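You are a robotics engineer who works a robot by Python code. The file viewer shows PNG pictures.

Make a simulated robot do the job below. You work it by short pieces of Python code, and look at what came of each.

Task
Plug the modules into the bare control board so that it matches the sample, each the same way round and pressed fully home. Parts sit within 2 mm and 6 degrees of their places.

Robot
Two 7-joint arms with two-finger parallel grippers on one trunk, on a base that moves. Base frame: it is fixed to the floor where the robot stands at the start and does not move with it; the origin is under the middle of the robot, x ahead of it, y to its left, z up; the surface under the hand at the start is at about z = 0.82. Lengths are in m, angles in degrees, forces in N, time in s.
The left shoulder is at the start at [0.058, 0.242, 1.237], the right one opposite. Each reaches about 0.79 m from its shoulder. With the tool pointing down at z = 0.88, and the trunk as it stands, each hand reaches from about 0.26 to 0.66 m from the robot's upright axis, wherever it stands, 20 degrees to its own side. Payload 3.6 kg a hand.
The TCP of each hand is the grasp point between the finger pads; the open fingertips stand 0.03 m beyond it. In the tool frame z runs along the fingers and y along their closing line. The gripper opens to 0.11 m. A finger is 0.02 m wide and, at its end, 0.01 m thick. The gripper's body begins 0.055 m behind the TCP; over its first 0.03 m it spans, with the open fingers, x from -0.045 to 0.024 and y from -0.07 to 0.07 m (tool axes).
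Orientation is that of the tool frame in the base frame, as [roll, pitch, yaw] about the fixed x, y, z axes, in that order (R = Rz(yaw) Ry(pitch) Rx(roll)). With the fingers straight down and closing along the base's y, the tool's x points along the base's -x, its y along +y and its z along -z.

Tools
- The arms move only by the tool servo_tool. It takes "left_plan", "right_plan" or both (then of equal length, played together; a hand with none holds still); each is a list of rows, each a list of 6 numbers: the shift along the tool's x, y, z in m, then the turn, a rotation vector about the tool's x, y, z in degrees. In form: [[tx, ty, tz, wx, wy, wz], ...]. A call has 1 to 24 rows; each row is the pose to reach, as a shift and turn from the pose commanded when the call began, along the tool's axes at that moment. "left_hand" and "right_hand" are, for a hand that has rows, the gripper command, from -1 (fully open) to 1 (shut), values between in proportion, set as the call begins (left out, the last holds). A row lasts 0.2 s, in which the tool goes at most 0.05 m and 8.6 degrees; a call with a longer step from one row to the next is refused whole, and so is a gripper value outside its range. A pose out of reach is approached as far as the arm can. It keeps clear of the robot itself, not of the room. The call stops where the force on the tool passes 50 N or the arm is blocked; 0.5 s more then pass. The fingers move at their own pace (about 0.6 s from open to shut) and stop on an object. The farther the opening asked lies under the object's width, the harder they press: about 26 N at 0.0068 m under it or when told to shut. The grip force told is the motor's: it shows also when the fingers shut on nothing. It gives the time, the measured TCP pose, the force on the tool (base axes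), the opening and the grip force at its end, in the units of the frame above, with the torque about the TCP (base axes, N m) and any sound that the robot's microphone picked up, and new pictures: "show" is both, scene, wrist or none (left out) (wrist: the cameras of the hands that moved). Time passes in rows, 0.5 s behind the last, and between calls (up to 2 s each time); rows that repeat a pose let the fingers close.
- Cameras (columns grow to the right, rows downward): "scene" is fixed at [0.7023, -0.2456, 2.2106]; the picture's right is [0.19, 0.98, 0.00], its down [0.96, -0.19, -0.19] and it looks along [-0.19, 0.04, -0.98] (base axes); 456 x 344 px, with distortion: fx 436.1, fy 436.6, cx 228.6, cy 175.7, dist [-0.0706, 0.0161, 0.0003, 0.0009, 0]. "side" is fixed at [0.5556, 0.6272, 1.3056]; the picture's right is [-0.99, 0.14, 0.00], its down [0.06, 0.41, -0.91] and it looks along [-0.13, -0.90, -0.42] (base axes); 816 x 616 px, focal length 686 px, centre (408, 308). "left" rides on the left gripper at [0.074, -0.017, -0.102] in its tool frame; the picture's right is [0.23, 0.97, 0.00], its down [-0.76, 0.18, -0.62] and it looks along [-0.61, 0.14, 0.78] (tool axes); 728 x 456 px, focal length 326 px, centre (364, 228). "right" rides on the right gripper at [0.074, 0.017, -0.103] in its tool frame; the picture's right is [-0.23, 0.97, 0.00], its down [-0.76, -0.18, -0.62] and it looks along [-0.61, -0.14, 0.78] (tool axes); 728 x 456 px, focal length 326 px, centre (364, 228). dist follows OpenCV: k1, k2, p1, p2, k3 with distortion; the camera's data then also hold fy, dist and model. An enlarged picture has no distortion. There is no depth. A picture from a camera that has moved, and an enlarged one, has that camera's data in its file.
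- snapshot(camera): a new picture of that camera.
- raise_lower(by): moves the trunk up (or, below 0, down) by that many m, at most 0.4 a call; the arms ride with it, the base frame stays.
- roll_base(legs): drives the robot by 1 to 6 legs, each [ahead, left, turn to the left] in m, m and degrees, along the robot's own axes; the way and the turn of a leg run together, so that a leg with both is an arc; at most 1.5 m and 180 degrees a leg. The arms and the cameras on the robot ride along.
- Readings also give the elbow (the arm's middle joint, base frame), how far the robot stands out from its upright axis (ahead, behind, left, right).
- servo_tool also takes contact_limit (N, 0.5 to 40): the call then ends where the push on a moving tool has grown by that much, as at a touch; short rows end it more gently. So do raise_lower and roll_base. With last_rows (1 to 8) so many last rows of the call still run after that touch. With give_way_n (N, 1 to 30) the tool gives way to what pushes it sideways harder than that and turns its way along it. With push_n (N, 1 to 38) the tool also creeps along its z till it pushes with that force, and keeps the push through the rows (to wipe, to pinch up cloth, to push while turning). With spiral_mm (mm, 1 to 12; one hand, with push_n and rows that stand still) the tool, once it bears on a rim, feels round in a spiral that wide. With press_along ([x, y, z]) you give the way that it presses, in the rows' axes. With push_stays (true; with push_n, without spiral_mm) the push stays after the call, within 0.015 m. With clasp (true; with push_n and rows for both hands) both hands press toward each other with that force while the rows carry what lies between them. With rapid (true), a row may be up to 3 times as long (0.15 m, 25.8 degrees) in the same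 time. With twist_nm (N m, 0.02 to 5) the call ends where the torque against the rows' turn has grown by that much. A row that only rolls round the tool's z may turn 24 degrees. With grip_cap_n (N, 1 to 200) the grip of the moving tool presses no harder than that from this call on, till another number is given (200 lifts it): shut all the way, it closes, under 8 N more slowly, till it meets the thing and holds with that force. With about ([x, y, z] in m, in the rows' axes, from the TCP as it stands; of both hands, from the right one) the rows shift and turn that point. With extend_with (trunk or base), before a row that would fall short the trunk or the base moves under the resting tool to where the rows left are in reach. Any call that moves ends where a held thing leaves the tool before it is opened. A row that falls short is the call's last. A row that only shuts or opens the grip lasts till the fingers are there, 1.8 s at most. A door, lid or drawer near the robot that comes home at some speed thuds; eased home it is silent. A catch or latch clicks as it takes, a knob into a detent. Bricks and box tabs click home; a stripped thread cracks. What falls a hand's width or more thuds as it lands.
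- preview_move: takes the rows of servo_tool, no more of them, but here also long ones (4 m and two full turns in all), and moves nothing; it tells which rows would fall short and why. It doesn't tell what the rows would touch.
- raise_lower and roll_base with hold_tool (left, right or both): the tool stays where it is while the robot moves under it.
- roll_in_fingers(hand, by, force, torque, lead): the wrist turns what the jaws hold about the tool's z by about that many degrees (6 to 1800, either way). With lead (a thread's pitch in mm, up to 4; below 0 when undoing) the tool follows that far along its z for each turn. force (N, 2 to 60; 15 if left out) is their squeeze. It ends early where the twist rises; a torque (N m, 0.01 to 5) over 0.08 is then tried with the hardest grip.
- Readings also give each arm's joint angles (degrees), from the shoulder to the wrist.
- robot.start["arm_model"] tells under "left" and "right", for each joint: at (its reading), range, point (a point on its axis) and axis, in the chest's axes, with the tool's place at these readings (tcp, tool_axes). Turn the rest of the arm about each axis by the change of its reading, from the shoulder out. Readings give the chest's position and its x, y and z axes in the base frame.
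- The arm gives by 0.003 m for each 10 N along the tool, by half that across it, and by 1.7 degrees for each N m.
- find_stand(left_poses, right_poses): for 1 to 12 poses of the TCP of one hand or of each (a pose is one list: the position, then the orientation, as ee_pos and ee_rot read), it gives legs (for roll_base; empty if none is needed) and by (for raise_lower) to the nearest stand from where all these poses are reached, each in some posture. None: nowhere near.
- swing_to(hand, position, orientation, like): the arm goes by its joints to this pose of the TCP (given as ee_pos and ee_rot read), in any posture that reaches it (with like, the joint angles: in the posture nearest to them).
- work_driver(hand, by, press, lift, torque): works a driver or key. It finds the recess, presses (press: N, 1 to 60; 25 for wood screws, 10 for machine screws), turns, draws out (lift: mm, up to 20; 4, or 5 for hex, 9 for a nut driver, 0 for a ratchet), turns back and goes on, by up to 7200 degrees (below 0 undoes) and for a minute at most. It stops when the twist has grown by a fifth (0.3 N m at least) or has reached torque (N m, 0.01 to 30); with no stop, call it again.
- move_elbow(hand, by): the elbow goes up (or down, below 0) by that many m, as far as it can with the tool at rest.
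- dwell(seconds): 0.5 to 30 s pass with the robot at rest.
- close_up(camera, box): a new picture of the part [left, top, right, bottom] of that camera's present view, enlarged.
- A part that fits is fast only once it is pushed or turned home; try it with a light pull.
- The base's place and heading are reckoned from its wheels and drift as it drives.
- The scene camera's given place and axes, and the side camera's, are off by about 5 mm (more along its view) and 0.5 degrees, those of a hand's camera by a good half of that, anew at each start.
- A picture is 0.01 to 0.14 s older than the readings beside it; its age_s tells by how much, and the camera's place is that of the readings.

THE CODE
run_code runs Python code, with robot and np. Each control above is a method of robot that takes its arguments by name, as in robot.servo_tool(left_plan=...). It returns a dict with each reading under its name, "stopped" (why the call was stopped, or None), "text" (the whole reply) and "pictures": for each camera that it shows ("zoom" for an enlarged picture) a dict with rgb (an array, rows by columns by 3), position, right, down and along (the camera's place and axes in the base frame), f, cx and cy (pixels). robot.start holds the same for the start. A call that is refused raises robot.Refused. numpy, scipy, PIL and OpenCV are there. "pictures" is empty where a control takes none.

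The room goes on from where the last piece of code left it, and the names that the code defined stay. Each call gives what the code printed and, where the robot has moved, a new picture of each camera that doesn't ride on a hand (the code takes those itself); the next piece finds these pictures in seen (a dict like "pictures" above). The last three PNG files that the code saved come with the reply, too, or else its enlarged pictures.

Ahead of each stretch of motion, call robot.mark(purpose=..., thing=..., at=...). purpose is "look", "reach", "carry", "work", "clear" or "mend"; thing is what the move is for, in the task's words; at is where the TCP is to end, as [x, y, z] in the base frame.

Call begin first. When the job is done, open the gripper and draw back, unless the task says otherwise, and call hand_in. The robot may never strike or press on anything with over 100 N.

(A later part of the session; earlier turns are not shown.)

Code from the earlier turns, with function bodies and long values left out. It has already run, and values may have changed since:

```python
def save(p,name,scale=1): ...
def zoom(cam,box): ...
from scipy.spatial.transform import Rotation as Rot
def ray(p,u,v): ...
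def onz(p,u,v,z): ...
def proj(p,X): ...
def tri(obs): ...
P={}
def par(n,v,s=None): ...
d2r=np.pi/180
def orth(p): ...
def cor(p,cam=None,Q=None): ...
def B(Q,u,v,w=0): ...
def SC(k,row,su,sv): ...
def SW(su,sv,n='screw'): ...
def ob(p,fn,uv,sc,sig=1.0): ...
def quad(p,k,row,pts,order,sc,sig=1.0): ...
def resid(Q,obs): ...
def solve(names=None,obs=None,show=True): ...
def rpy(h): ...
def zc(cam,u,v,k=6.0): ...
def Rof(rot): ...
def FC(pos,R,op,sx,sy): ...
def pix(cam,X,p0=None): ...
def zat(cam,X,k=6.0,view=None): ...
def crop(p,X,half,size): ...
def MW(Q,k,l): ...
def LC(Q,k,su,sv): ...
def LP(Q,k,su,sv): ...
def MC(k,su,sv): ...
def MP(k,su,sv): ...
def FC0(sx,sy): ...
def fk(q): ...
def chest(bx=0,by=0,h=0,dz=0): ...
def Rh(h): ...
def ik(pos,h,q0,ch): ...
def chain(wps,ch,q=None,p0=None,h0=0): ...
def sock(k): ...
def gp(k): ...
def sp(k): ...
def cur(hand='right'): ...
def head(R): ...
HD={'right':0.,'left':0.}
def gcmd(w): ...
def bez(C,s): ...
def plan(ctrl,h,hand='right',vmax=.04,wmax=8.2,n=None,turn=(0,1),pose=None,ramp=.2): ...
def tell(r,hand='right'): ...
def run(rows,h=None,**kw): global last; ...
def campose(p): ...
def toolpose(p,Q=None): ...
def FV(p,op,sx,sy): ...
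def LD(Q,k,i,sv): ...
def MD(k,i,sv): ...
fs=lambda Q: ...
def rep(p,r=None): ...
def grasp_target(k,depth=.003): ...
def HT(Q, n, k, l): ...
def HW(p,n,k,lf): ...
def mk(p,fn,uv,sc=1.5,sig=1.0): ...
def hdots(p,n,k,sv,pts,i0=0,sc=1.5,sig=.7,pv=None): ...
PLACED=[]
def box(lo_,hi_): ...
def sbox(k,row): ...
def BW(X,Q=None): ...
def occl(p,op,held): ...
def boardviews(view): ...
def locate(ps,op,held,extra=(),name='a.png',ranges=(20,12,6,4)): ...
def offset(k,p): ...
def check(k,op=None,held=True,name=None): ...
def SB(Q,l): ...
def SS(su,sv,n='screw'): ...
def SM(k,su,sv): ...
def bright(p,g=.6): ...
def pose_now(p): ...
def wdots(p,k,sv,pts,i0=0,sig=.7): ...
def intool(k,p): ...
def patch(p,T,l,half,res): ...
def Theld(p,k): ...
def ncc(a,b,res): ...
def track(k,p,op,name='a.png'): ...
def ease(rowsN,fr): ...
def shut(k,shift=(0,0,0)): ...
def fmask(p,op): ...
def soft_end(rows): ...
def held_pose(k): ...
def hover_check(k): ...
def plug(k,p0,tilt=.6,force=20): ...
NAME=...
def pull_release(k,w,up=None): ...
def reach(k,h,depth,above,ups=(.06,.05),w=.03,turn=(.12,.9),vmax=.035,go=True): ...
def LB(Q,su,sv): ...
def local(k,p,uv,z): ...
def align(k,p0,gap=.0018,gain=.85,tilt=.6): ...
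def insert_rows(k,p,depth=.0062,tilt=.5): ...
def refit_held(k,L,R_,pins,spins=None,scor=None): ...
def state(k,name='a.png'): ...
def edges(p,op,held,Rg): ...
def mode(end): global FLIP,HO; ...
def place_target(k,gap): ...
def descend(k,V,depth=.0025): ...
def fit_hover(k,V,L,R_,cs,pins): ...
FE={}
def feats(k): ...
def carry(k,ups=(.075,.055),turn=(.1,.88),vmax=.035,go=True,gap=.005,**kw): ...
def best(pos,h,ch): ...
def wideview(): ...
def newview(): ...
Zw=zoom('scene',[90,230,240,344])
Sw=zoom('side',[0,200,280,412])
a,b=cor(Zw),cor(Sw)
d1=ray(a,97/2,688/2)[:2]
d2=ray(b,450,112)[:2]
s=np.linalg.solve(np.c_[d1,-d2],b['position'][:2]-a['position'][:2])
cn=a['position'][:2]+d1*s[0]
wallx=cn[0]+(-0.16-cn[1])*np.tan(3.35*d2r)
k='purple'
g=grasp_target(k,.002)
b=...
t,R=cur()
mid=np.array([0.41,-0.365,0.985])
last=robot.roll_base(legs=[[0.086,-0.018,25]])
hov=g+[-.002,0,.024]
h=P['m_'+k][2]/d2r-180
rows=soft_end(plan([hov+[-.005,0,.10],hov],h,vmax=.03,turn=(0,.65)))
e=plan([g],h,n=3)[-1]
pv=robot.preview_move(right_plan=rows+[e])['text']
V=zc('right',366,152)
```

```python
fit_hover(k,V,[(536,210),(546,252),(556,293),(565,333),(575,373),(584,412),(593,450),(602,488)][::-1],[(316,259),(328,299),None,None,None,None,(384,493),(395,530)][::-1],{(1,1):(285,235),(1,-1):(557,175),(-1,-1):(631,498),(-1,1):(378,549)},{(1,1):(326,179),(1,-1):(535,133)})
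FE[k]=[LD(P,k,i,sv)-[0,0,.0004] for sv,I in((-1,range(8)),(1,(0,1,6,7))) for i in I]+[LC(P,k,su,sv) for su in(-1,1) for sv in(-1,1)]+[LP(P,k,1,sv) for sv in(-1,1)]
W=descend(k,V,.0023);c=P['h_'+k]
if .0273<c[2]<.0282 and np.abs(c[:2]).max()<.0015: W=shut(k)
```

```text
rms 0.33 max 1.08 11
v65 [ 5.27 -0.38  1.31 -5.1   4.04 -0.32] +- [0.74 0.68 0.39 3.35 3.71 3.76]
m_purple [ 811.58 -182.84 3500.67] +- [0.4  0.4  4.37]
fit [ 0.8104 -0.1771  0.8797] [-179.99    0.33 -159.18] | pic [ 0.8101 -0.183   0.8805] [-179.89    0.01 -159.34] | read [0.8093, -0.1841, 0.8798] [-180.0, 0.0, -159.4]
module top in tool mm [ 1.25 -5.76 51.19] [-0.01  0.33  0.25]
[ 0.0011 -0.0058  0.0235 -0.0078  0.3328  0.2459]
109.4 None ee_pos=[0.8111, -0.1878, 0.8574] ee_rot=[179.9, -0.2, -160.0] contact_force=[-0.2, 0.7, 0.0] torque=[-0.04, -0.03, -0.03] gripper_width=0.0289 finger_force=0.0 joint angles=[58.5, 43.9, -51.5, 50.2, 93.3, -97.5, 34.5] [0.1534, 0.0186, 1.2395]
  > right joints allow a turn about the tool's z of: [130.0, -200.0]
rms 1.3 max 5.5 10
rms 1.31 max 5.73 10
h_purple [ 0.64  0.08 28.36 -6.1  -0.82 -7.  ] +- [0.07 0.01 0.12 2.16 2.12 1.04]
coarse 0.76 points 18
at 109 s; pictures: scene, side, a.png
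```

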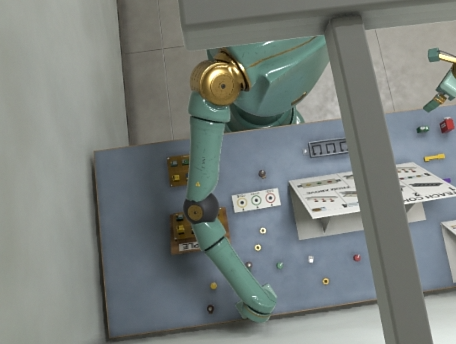

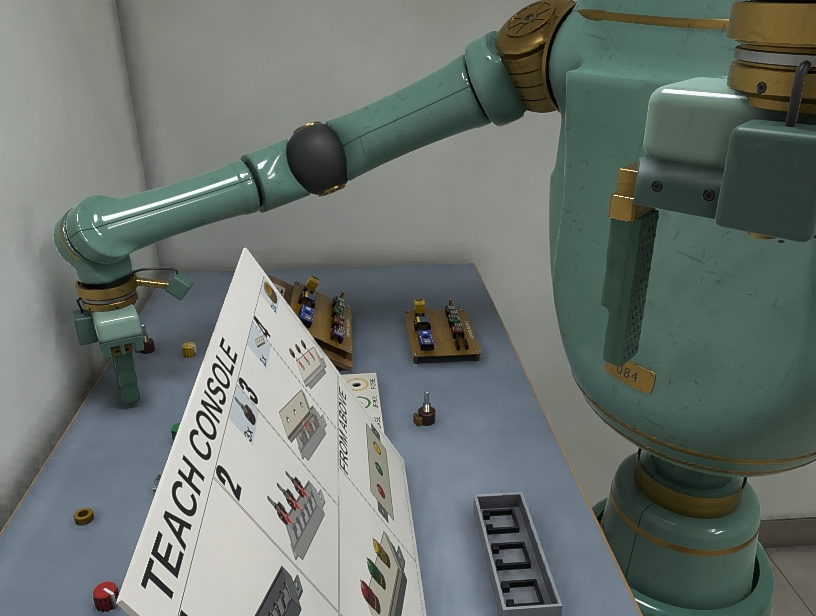

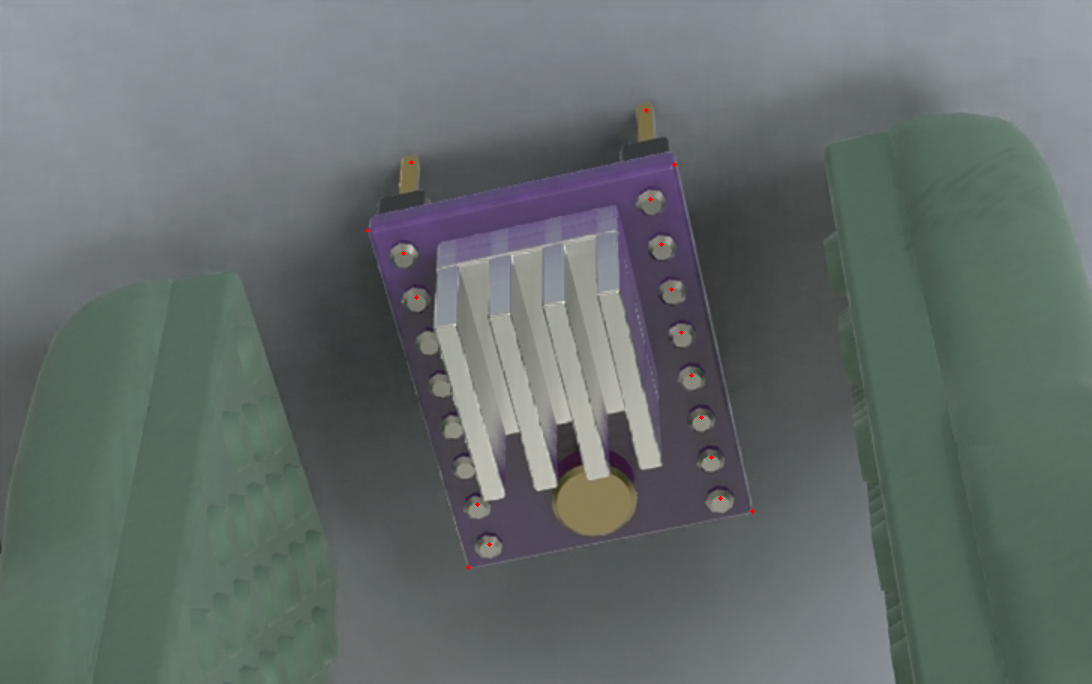

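```python
W=shut(k,(.0003,0,.0005))
def after(leg,X,b=None):
    b=b or last['robot x, y, heading'];th=leg[2]*d2r;R2=lambda a:np.array([[np.cos(a),-np.sin(a)],[np.sin(a),np.cos(a)]])
    nb=np.array(b[:2])+R2(b[2]*d2r+th/2)@np.array(leg[:2])*np.sinc(th/2/np.pi);return nb,b[2]+leg[2],nb+R2(th)@(np.array(X[:2])-b[:2])
leg=[-0.02,0.2,-16];mid=np.array([0.61,-0.29,0.985])
for f in(.33,.66,1): print(after(list(np.array(leg)*f),mid),after(list(np.array(leg)*f),last['left_ee_pos'])[2])
```

```text
110.4 None ee_pos=[0.8116, -0.19, 0.8567] ee_rot=[179.9, -0.2, -159.9] contact_force=[-0.3, -0.3, 0.3] torque=[0.01, 0.03, -0.02] gripper_width=0.0147 finger_force=26.4 joint angles=[58.4, 43.9, -51.5, 50.1, 93.2, -97.4, 34.4] [0.1533, 0.0185, 1.2395]
  > right joints allow a turn about the tool's z of: [130.0, -200.0]
rms 0.16 max 0.2 1
rms 0.22 max 0.38 1
h_purple [ -0.94  -0.33  27.2   -2.32 -25.75   0.81] +- [ 0.97  0.14  1.66 34.85 31.13  7.79]
coarse 0.58 points 3
(array([0.0862, 0.0605]), np.float64(20.22), array([ 0.5493, -0.2758])) [0.3786 0.4241]
(array([0.06  , 0.1214]), np.float64(14.94), array([ 0.4902, -0.2561])) [0.3846 0.4565]
(array([0.0389, 0.1864]), np.float64(9.5), array([ 0.4314, -0.2302])) [0.3939 0.4892]
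at 110 s; pictures: scene, side, a.png
```

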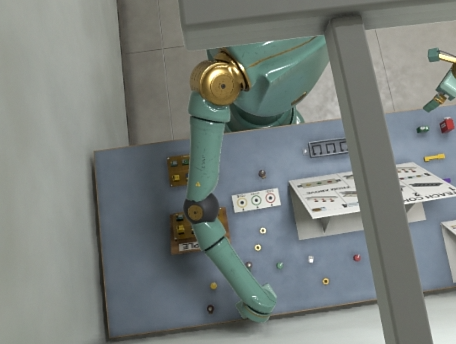

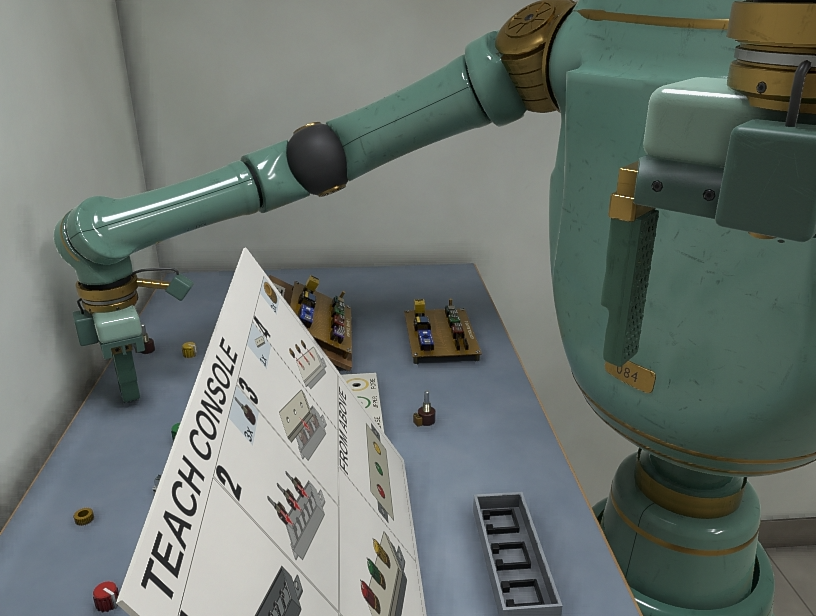

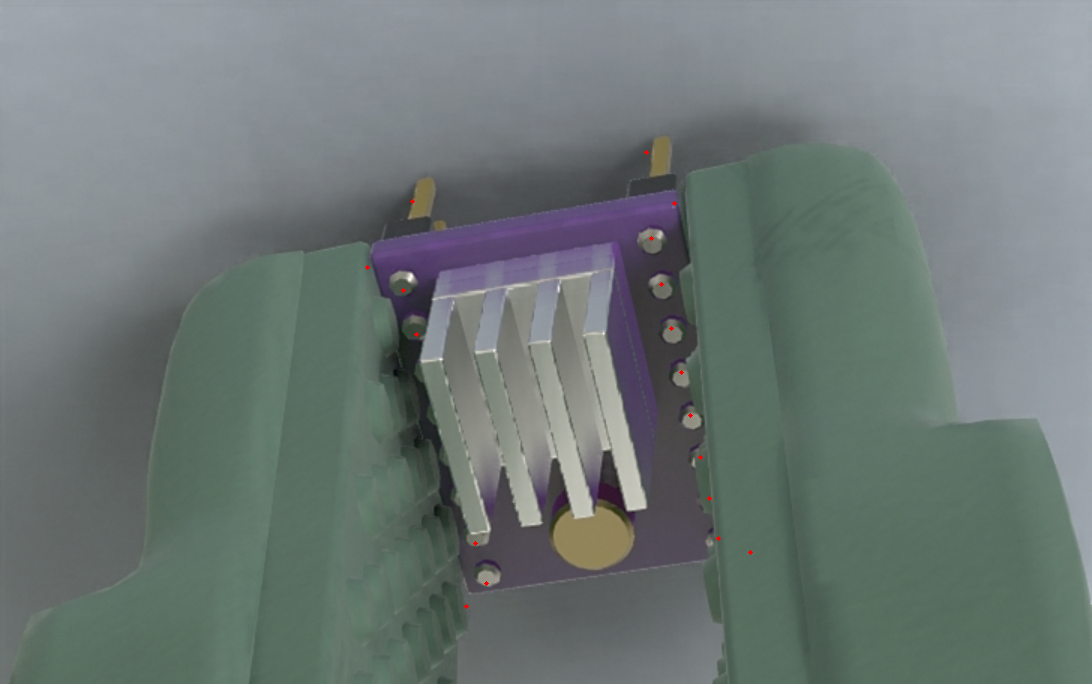

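```python
n='h_'+k;par(n,[0,0,.0268,-.08,0,0],[.003,.001,.002,.1,.03,.02])
def opur(p): return hdots(p,n,k,1,[(488,576),None,None,None,None,None,(415,329),(403,285)])+hdots(p,n,k,-1,[(691,419),(682,376),(672,333),(661,288),(651,242)],3)+[mk(p,HW(p,n,k,lambda Q,s=s:LP(Q,'purple',1,s)),uv,1.5,1.5) for s,uv in[(1,(427,184)),(-1,(662,143))]]
solve([n],opur(W));print(np.degrees(P[n][3:]))
X=MW(P,k,[0,0,.008]);save(bright(crop(zat('side',X),X,130,780)),'b.png')
```

```text
rms 0.38 max 0.71 3
h_purple [ -0.23  -0.11  26.49 -88.67  -1.9   -3.68] +- [0.19 0.05 0.34 6.18 5.89 3.04]
[-5.0803 -0.1088 -0.2107]
at 110 s; pictures: b.png
```

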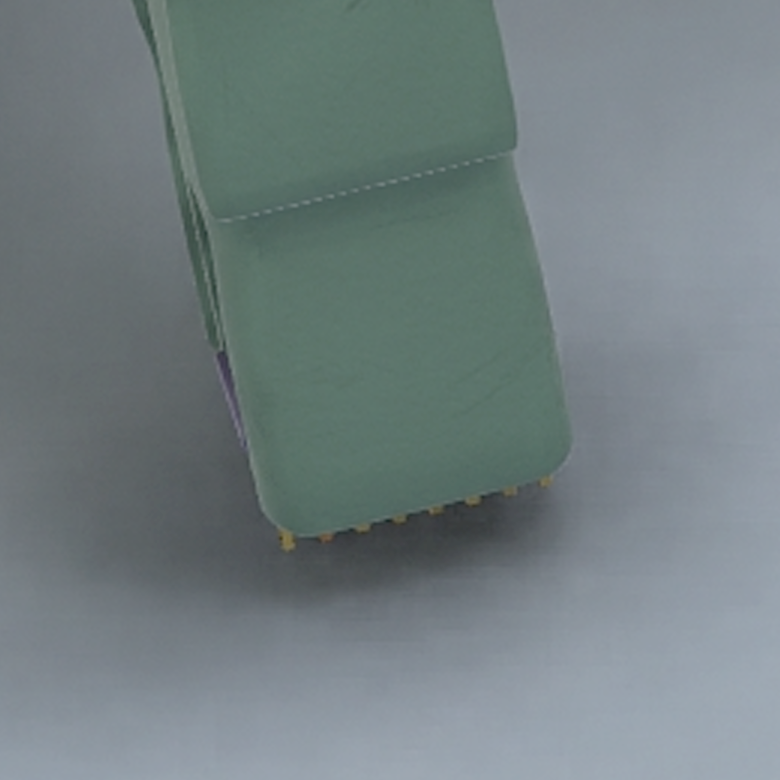

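```python
hP=P['board'][3]/d2r-180;RT=Rh(hP)@Rot.from_rotvec(-P[n][3:]*.95).as_matrix()
g=sock(k)+[0,0,.009]-RT@HT(P,n,k,[0,0,0])
robot.mark(purpose='carry',thing=NAME[k],at=[float(v) for v in g-[0,0,.015]])
t,R=cur();mid=np.array([0.615,-0.275,0.985])
rows=plan([t+[-.005,0,.125],mid],-40,turn=(.25,1),vmax=.035);print(plan.pts)
pv=robot.preview_move(right_plan=rows)['text'];print(pv);assert pv.startswith('every row')
run(rows,-40);assert last['stopped'] is None
last=robot.roll_base(legs=[leg]);tell(last);print(last['robot x, y, heading']);HD['right']=-56;assert last['stopped'] is None
v=wideview();p0,ps=boardviews(v);save(p0,'a.png',1.5)
locate(ps,.0147,k,name='b.png',ranges=(36,28,20,12,6,4));rep(p0)
print(robot.preview_move(right_plan=plan([g+[0,0,.07],g],hP,vmax=.03,turn=(0,.85)))['text'])
```

```text
[[  0.8112  -0.1901   0.8637  20.1   ]
 [  0.8079  -0.1912   0.8843  20.1   ]
 [  0.7966  -0.1957   0.9131  19.4526]
 [  0.7844  -0.2008   0.9303  11.6035]
 [  0.7686  -0.2075   0.9451   3.7544]
 [  0.7492  -0.2159   0.9576  -4.0946]
 [  0.7263  -0.2259   0.9678 -11.9437]
 [  0.6998  -0.2375   0.9756 -19.7927]
 [  0.67    -0.2507   0.981  -27.5586]
 [  0.6405  -0.2637   0.984  -34.4804]
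 [  0.6214  -0.2722   0.9849 -38.654 ]
 [  0.615   -0.275    0.985  -40.    ]]
every row is in reach
113.2 None ee_pos=[0.6143, -0.2735, 0.9852] ee_rot=[180.0, 0.2, 140.2] contact_force=[-0.3, 0.5, -0.2] torque=[-0.02, 0.01, -0.01] gripper_width=0.0147 finger_force=26.2 joint angles=[47.0, 96.0, -56.4, 119.6, 112.3, -88.7, 117.0] [0.1532, 0.0184, 1.2395]
  > right joints allow a turn about the tool's z of: [50.0, -290.0]
115.3 None ee_pos=[0.4407, -0.2121, 0.9855] ee_rot=[-180.0, 0.2, 124.3] contact_force=[-1.3, 1.2, -0.6] torque=[0.0, 0.01, -0.01] gripper_width=0.0147 finger_force=25.5 joint angles=[47.0, 96.0, -56.4, 119.5, 112.3, -88.7, 116.9] [0.0767, 0.1946, 1.2395]
[0.037, 0.1884, 9.3]
edges 479 median 0.02 bias 0.0 view [ 0.67 -2.95 -0.11 -2.11  3.84 -4.92]
fit [ 0.4413 -0.2096  0.9847] [-179.93    0.42  124.96] | pic [ 0.441  -0.212   0.9863] [-179.97    0.31  124.61] | read [0.4407, -0.2121, 0.9855] [-180.0, 0.2, 124.3]
every row is in reach
at 115 s; pictures: scene, side, a.png, b.png
```

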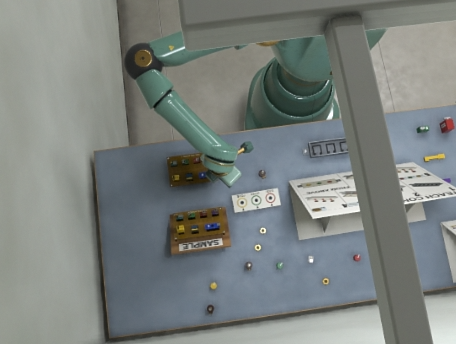

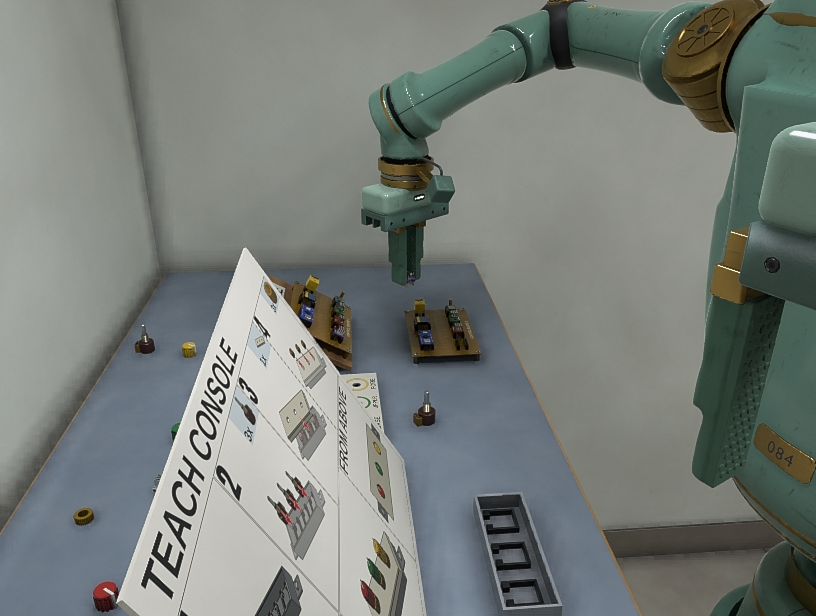

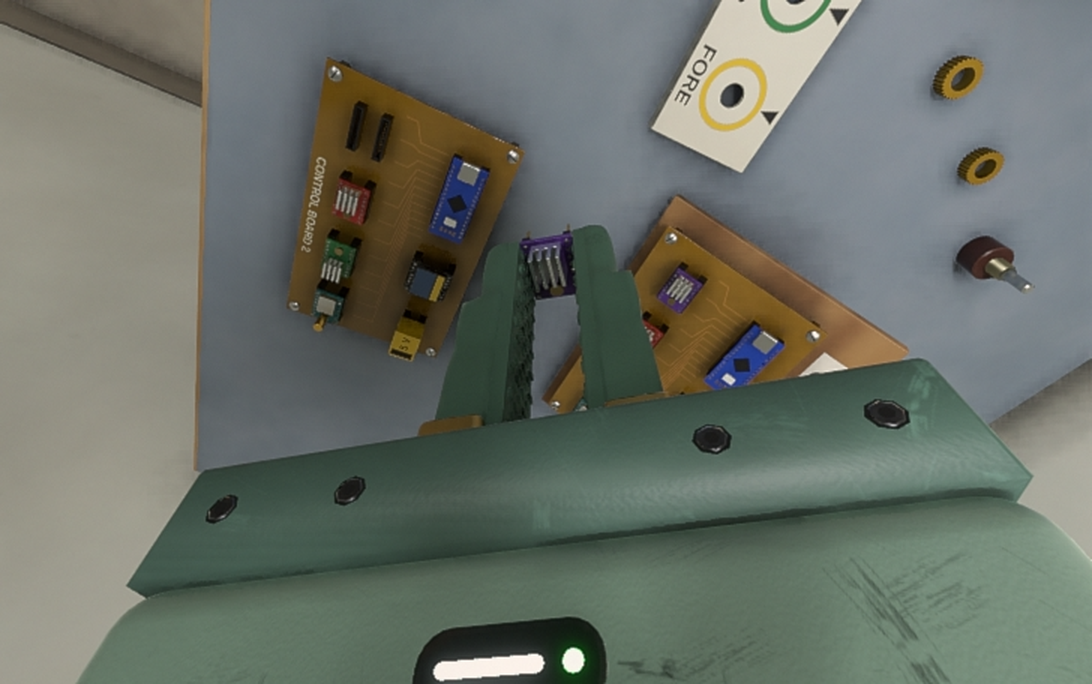

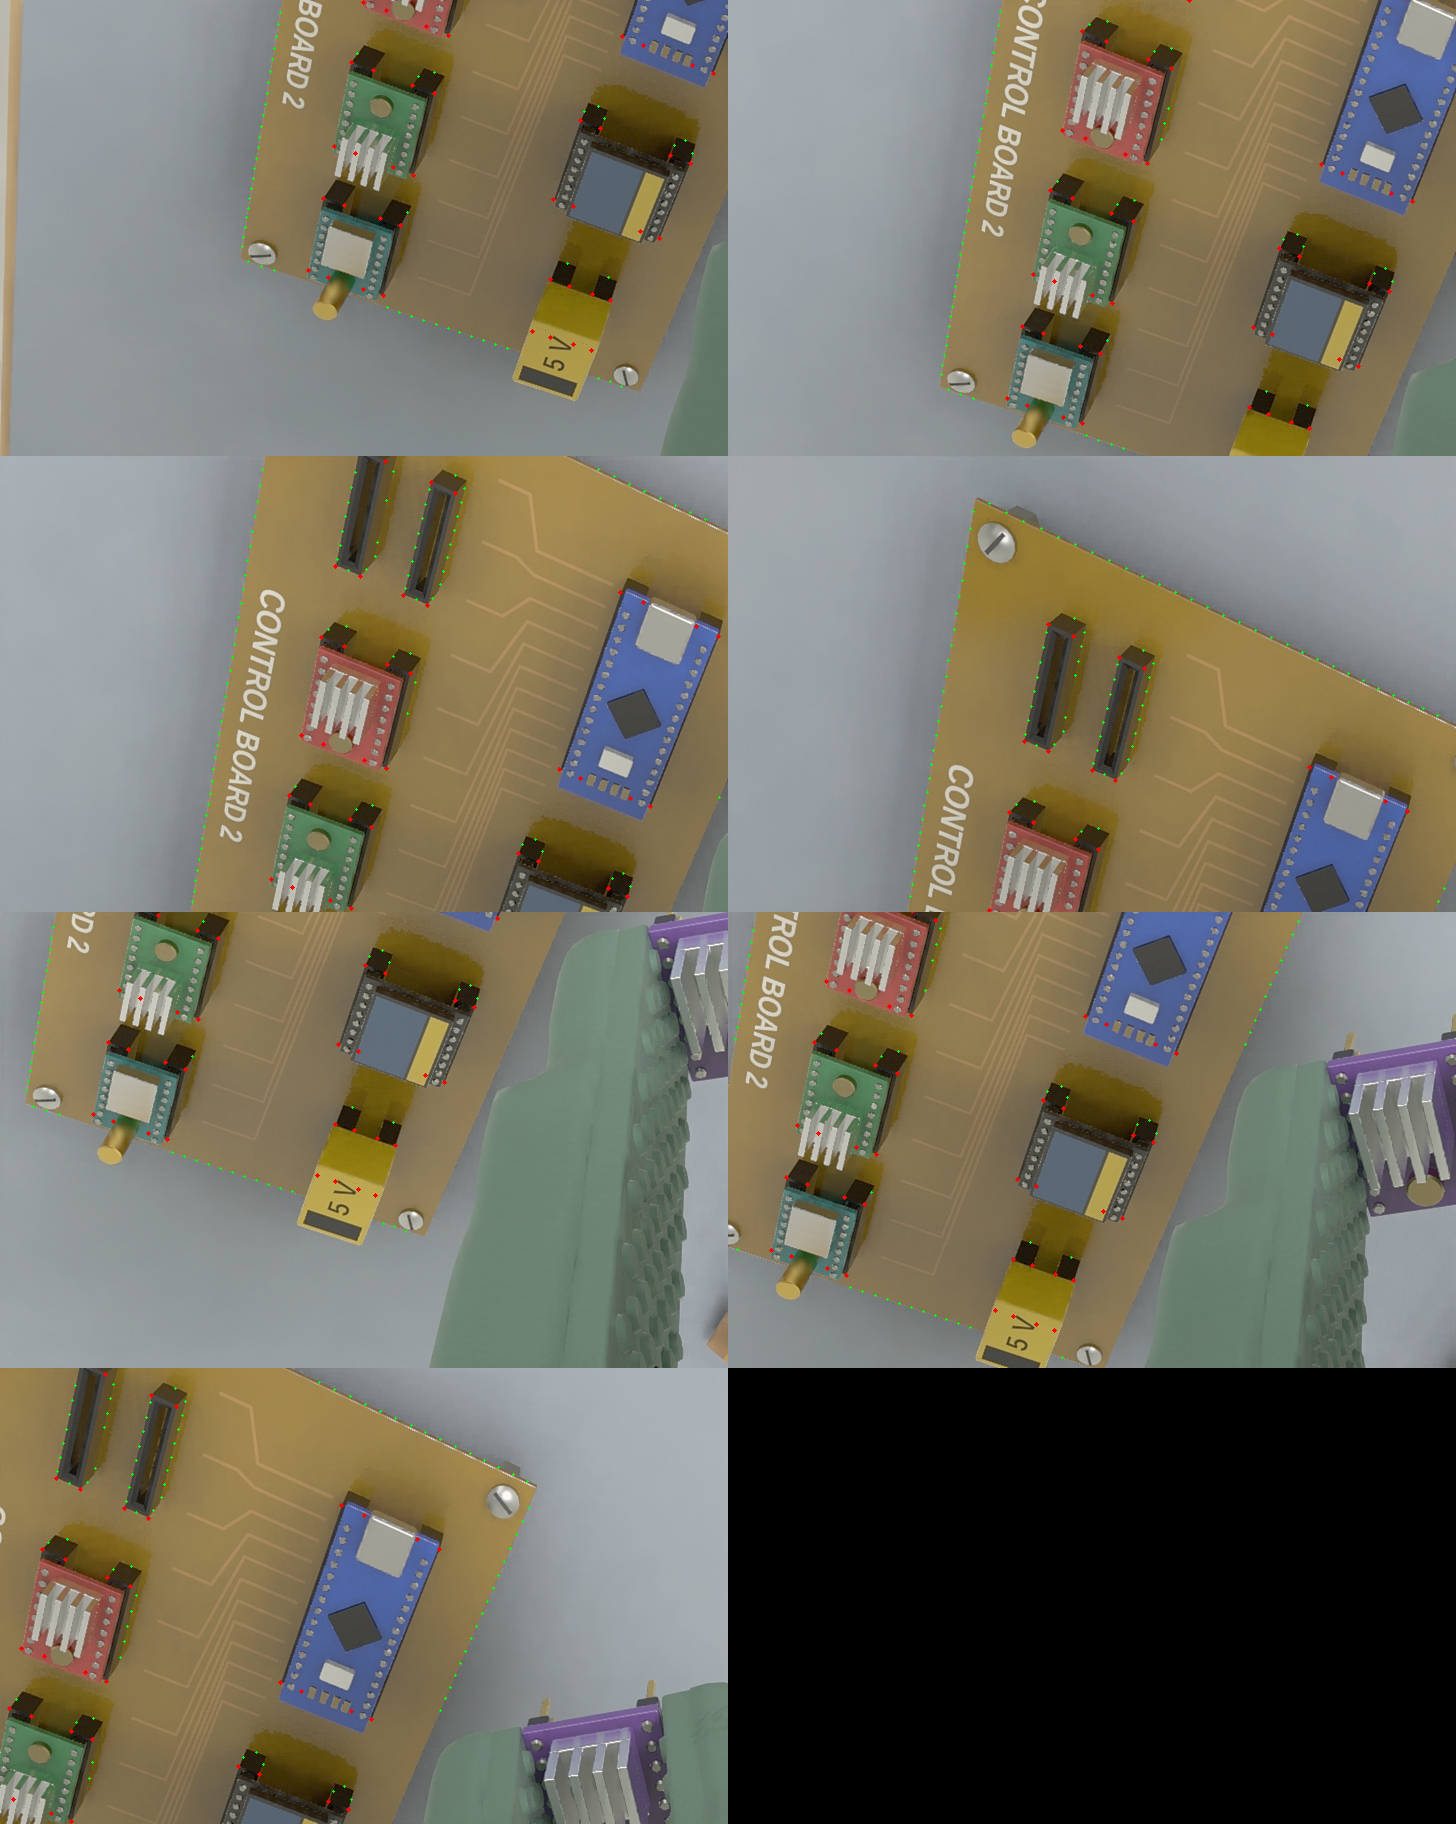

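```python
VB=P[p0['view']].copy()
g=sock(k)+[0,0,.0055]-RT@HT(P,n,k,[0,0,0])
rows=plan([g+[0,0,.07],g],hP,vmax=.03,turn=(0,.85),pose=toolpose(p0));N=len(rows)
rows=soft_end([r[:3]+[float(x) for x in (Rot.from_rotvec(r[3:],degrees=True)*Rot.from_rotvec(-P[n][3:]*.95*min(1,(i+1)/(N-1)))).as_rotvec(degrees=True)] for i,r in enumerate(rows)])
e=list(rows[-1]);e[2]+=.02
pv=robot.preview_move(right_plan=rows+[e])['text'];print(pv);assert pv.startswith('every row')
run(rows,hP);p0,e=state(k)
```

```text
every row is in reach
117.5 None ee_pos=[0.3574, -0.2401, 0.8822] ee_rot=[-175.0, -0.5, 85.9] contact_force=[0.2, 0.5, 0.3] torque=[-0.01, -0.02, -0.03] gripper_width=0.0147 finger_force=25.9 joint angles=[35.9, 99.9, -72.4, 119.8, 96.1, -62.0, 144.9] [0.0764, 0.1929, 1.2388]
  > right joints allow a turn about the tool's z of: [20.0, -310.0]
edges 101 median 0.15 bias 0.03 view [-0.38 -2.62 -1.04 -2.28  3.1  -2.9 ]
fit [ 0.3581 -0.2391  0.8813] [-174.91   -0.38   86.4 ] | pic [ 0.3575 -0.2415  0.882 ] [-174.9    -0.5    86.15] | read [0.3574, -0.2401, 0.8822] [-175.0, -0.5, 85.9]
pin tips from socket mouth (along, across, up) mm [-0.63  0.25  4.74] turn [ 0.01 -0.28 -0.04]
at 117 s; pictures: scene, side, a.png, c.png
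```

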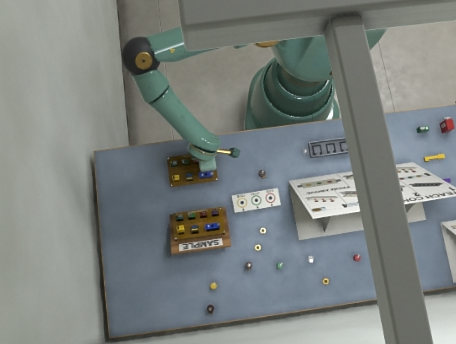

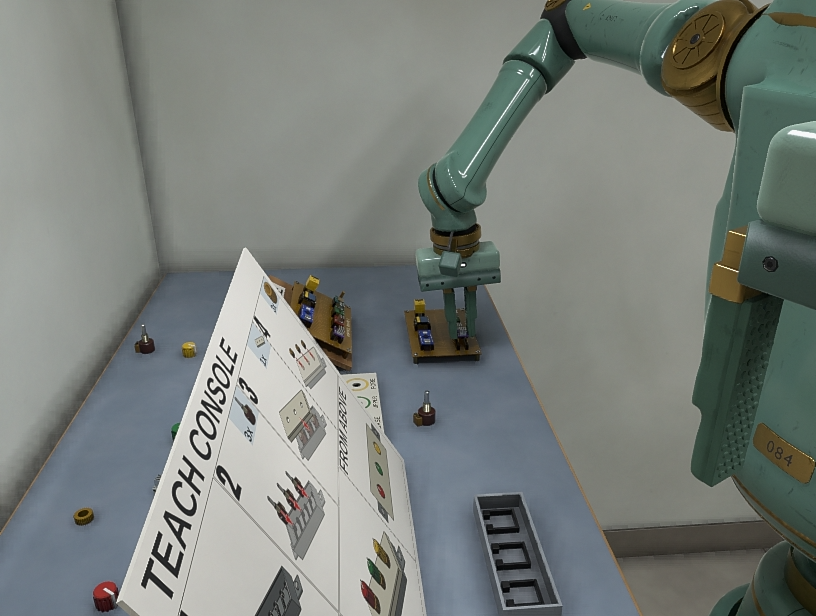

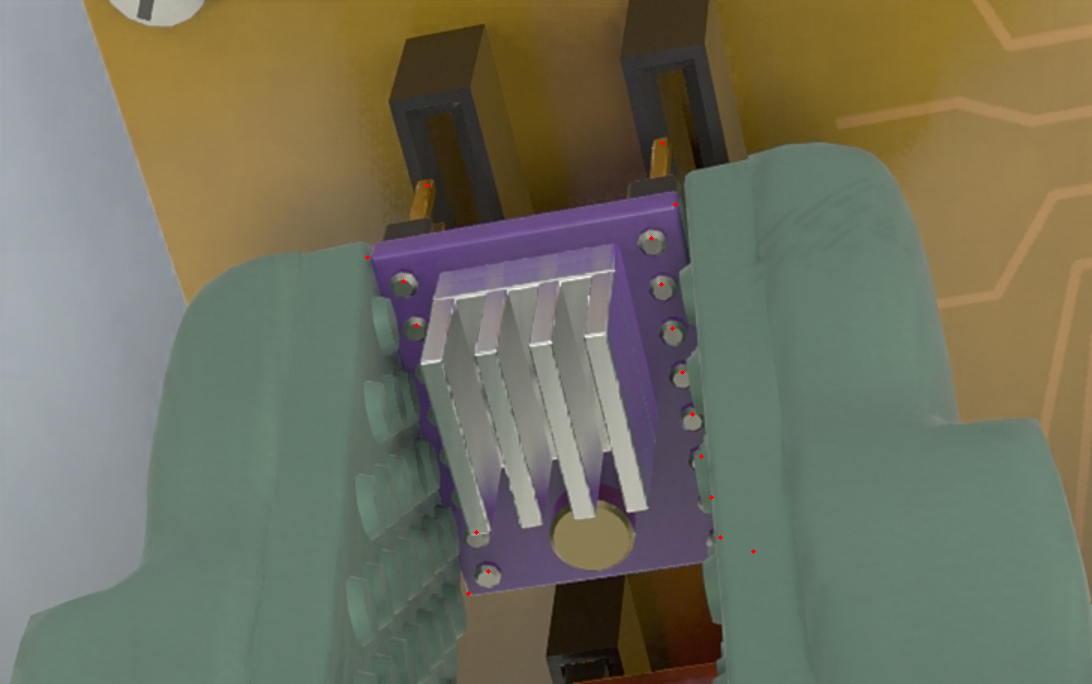

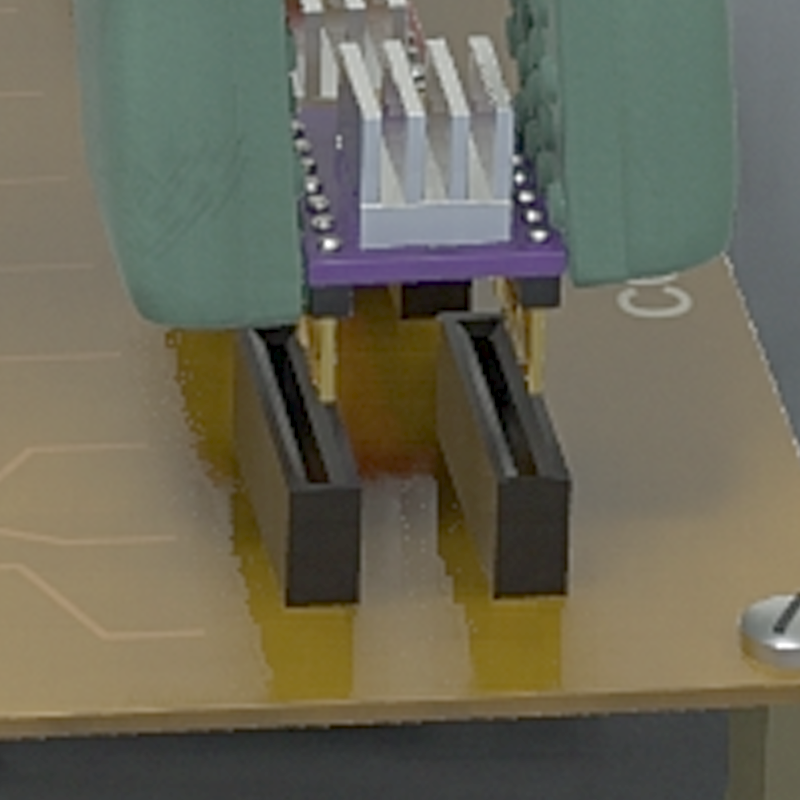

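```python
V=zc('right',366,172);V['view']=p0['view'];C=crop(zat('side',sock(k)),sock(k),100,800)
o=opur(V)+[mk(C,HW(V,n,k,lambda Q,s=s:LP(Q,'purple',1,s)),uv,1,3) for s,uv in[(-1,(329,400)),(1,(537,391))]]+[mk(C,HW(V,n,k,lambda Q,s=s:LC(Q,'purple',1,s)),uv,1,3) for s,uv in[(-1,(309,260)),(1,(566,251))]]
solve([n],o)
rows,ab=insert_rows(k,p0,tilt=.3)
robot.mark(purpose='work',thing=NAME[k],at=[float(v) for v in g-[0,0,.0115]])
run(rows,about=ab,contact_limit=5);p0,e=state(k)
dn=[float(x) for x in toolpose(p0)[1].T@[0,0,-1]]
if e[2]<-.0012 and np.abs(e[:2]).max()<.0007:
    run([[0.]*6]*5,push_n=19,press_along=dn);p0,e=state(k)
```

```text
rms 0.62 max 1.68 10
h_purple [ -0.29  -0.13  26.62 -84.5   -0.43  -2.92] +- [0.08 0.03 0.14 5.44 5.43 2.96]
pin tips from socket mouth (along, across, up) mm [-0.68  0.33  4.61] turn [ 0.25 -0.37 -0.09]
119.5 stopped in row 8 (right hand): the force on the tool changed by as much as was asked; the commanded pose now lies on the row's line, as far along as the tool got ee_pos=[0.3571, -0.2403, 0.8762] ee_rot=[-175.0, -0.5, 85.9] contact_force=[-0.7, 0.2, 1.3] torque=[-0.02, 0.02, 0.01] gripper_width=0.0147 finger_force=25.7 joint angles=[35.5, 99.0, -72.6, 119.1, 95.3, -61.6, 145.1] [0.0763, 0.193, 1.2388]
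  > right joints allow a turn about the tool's z of: [20.0, -310.0]
  > stopped in row 8 (right hand): the force on the tool changed by as much as was asked; the commanded pose now lies on the row's line, as far along as the tool got
edges 97 median 0.16 bias 0.05 view [-1.03 -2.9  -0.87 -2.87  5.17 -3.98]
fit [ 0.3586 -0.2387  0.8754] [-174.87   -0.36   86.43] | pic [ 0.3583 -0.2412  0.8763] [-174.81   -0.51   86.05] | read [0.3571, -0.2403, 0.8762] [-175.0, -0.5, 85.9]
pin tips from socket mouth (along, across, up) mm [-0.2  -0.05 -1.3 ] turn [ 0.29 -0.35 -0.06]
120.6 None ee_pos=[0.3578, -0.2393, 0.8722] ee_rot=[-175.3, -0.1, 85.9] contact_force=[-1.5, -2.3, 17.7] torque=[-0.16, 0.02, 0.0] gripper_width=0.0147 finger_force=25.9 joint angles=[35.2, 98.2, -72.8, 118.6, 94.1, -61.5, 145.9] [0.0752, 0.1945, 1.2393]
  > right joints allow a turn about the tool's z of: [20.0, -310.0]
  > heard: snap
edges 74 median 0.04 bias 0.03 view [ 0.07 -2.44  0.05 -1.03  5.67 -6.28]
fit [ 0.3584 -0.2381  0.8712] [-175.18   -0.1    86.43] | pic [ 0.3572 -0.2396  0.8727] [-175.16   -0.13   85.94] | read [0.3578, -0.2393, 0.8722] [-175.3, -0.1, 85.9]
pin tips from socket mouth (along, across, up) mm [ 0.2   0.01 -5.55] turn [-0.02 -0.09 -0.06]
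at 121 s; pictures: scene, side, a.png, c.png
```

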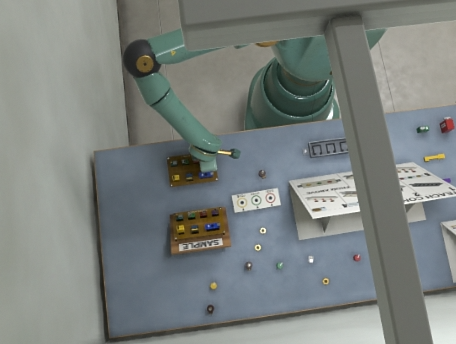

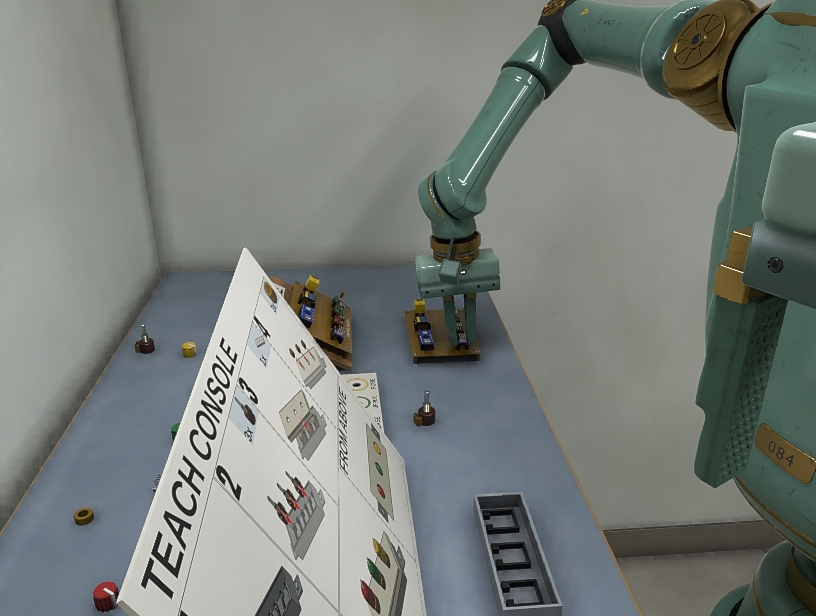

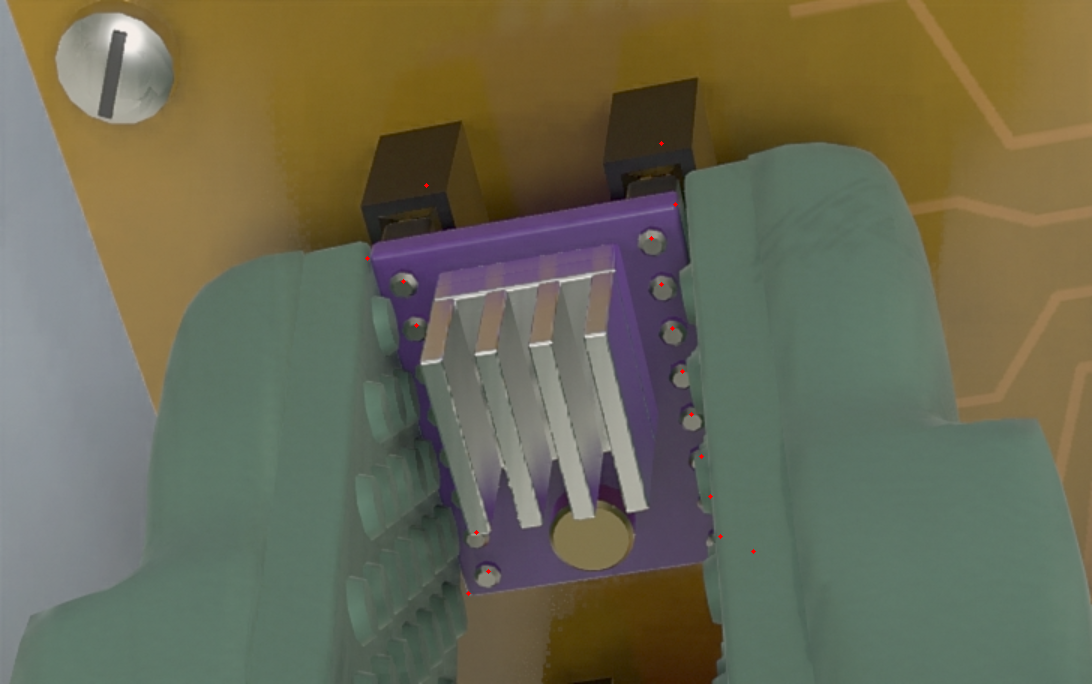

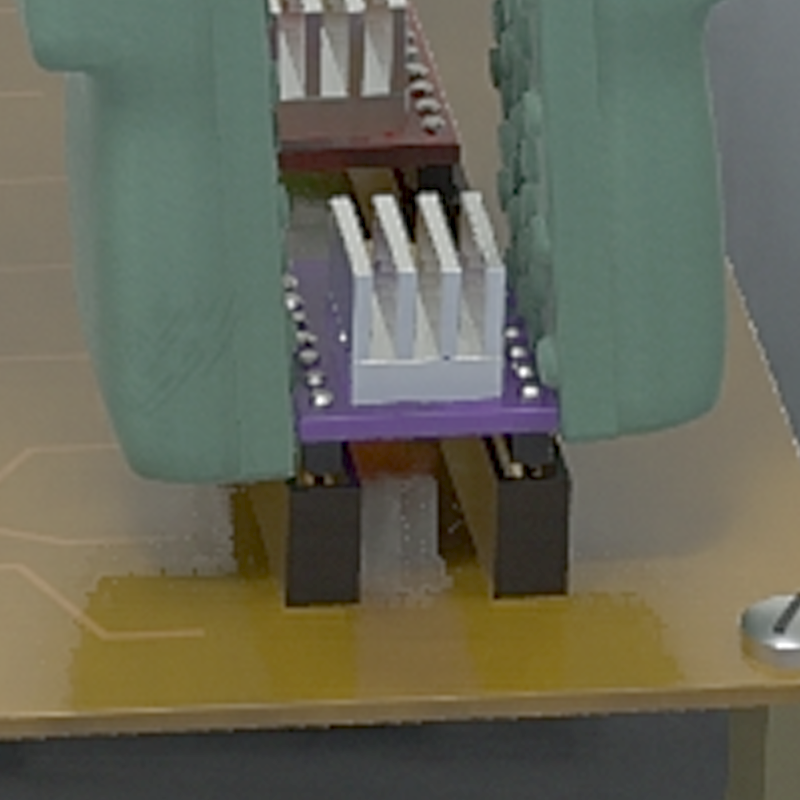

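```python
run([[float(-x*.0066*f) for x in dn]+[0,0,0] for f in(.45,.85,1)])
t,R=toolpose(p0);Rv=Rh(hP);tg=sock(k)+[0,0,.0314]
e=np.r_[R.T@(tg-t),Rot.from_matrix(R.T@Rv).as_rotvec(degrees=True)];print(e)
run([[0.]*6],right_hand=gcmd(.025))
run([[float(x) for x in e*f] for f in(.45,.85,1)])
v=newview();p0,ps=boardviews(v);V=zc('right',366,172);V['view']=v;PLACED.append(k);locate(ps+[V],.025,None,name=None,ranges=(28,20,12,6,4));PLACED.pop();rep(p0);print(tg)
save(bright(V,.7),'a.png',1.5);save(bright(crop(zat('side',sock(k)),sock(k),100,800),.6),'c.png')
```

```text
121.4 None ee_pos=[0.3578, -0.2393, 0.8722] ee_rot=[-175.1, -0.2, 85.8] contact_force=[-1.0, 0.0, 0.9] torque=[-0.06, -0.02, 0.03] gripper_width=0.0146 finger_force=25.8 joint angles=[35.1, 98.4, -72.7, 118.9, 94.1, -61.4, 145.9] [0.0773, 0.1942, 1.2401]
  > right joints allow a turn about the tool's z of: [20.0, -310.0]
[-0.0004 -0.0024 -0.0003 -4.821  -0.1128 -0.2255]
122.0 None ee_pos=[0.3583, -0.2394, 0.8718] ee_rot=[-175.1, -0.2, 85.8] contact_force=[-0.6, -0.3, -0.6] torque=[-0.01, -0.01, 0.0] gripper_width=0.0248 finger_force=0.1 joint angles=[35.1, 98.3, -72.7, 118.8, 94.1, -61.4, 145.9] [0.0778, 0.1939, 1.2402]
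  > right joints allow a turn about the tool's z of: [20.0, -310.0]
123.0 None ee_pos=[0.3557, -0.2395, 0.8727] ee_rot=[-180.0, 0.0, 86.4] contact_force=[0.3, 0.0, 0.3] torque=[-0.03, -0.01, 0.02] gripper_width=0.0248 finger_force=0.1 joint angles=[34.5, 100.6, -74.9, 122.0, 85.4, -54.5, 148.5] [0.0775, 0.194, 1.2402]
  > right joints allow a turn about the tool's z of: [20.0, -320.0]
edges 95 median 0.23 bias 0.03 view [-0.6  -2.96 -2.06 -3.33  2.79 -4.9 ]
fit [ 0.3564 -0.2379  0.8715] [-179.74    0.25   86.82] | pic [ 0.3557 -0.2411  0.8715] [-179.83    0.08   86.5 ] | read [0.3557, -0.2395, 0.8727] [-180.0, 0.0, 86.4]
[ 0.356  -0.2384  0.8716]
at 123 s; pictures: scene, side, a.png, c.png
```

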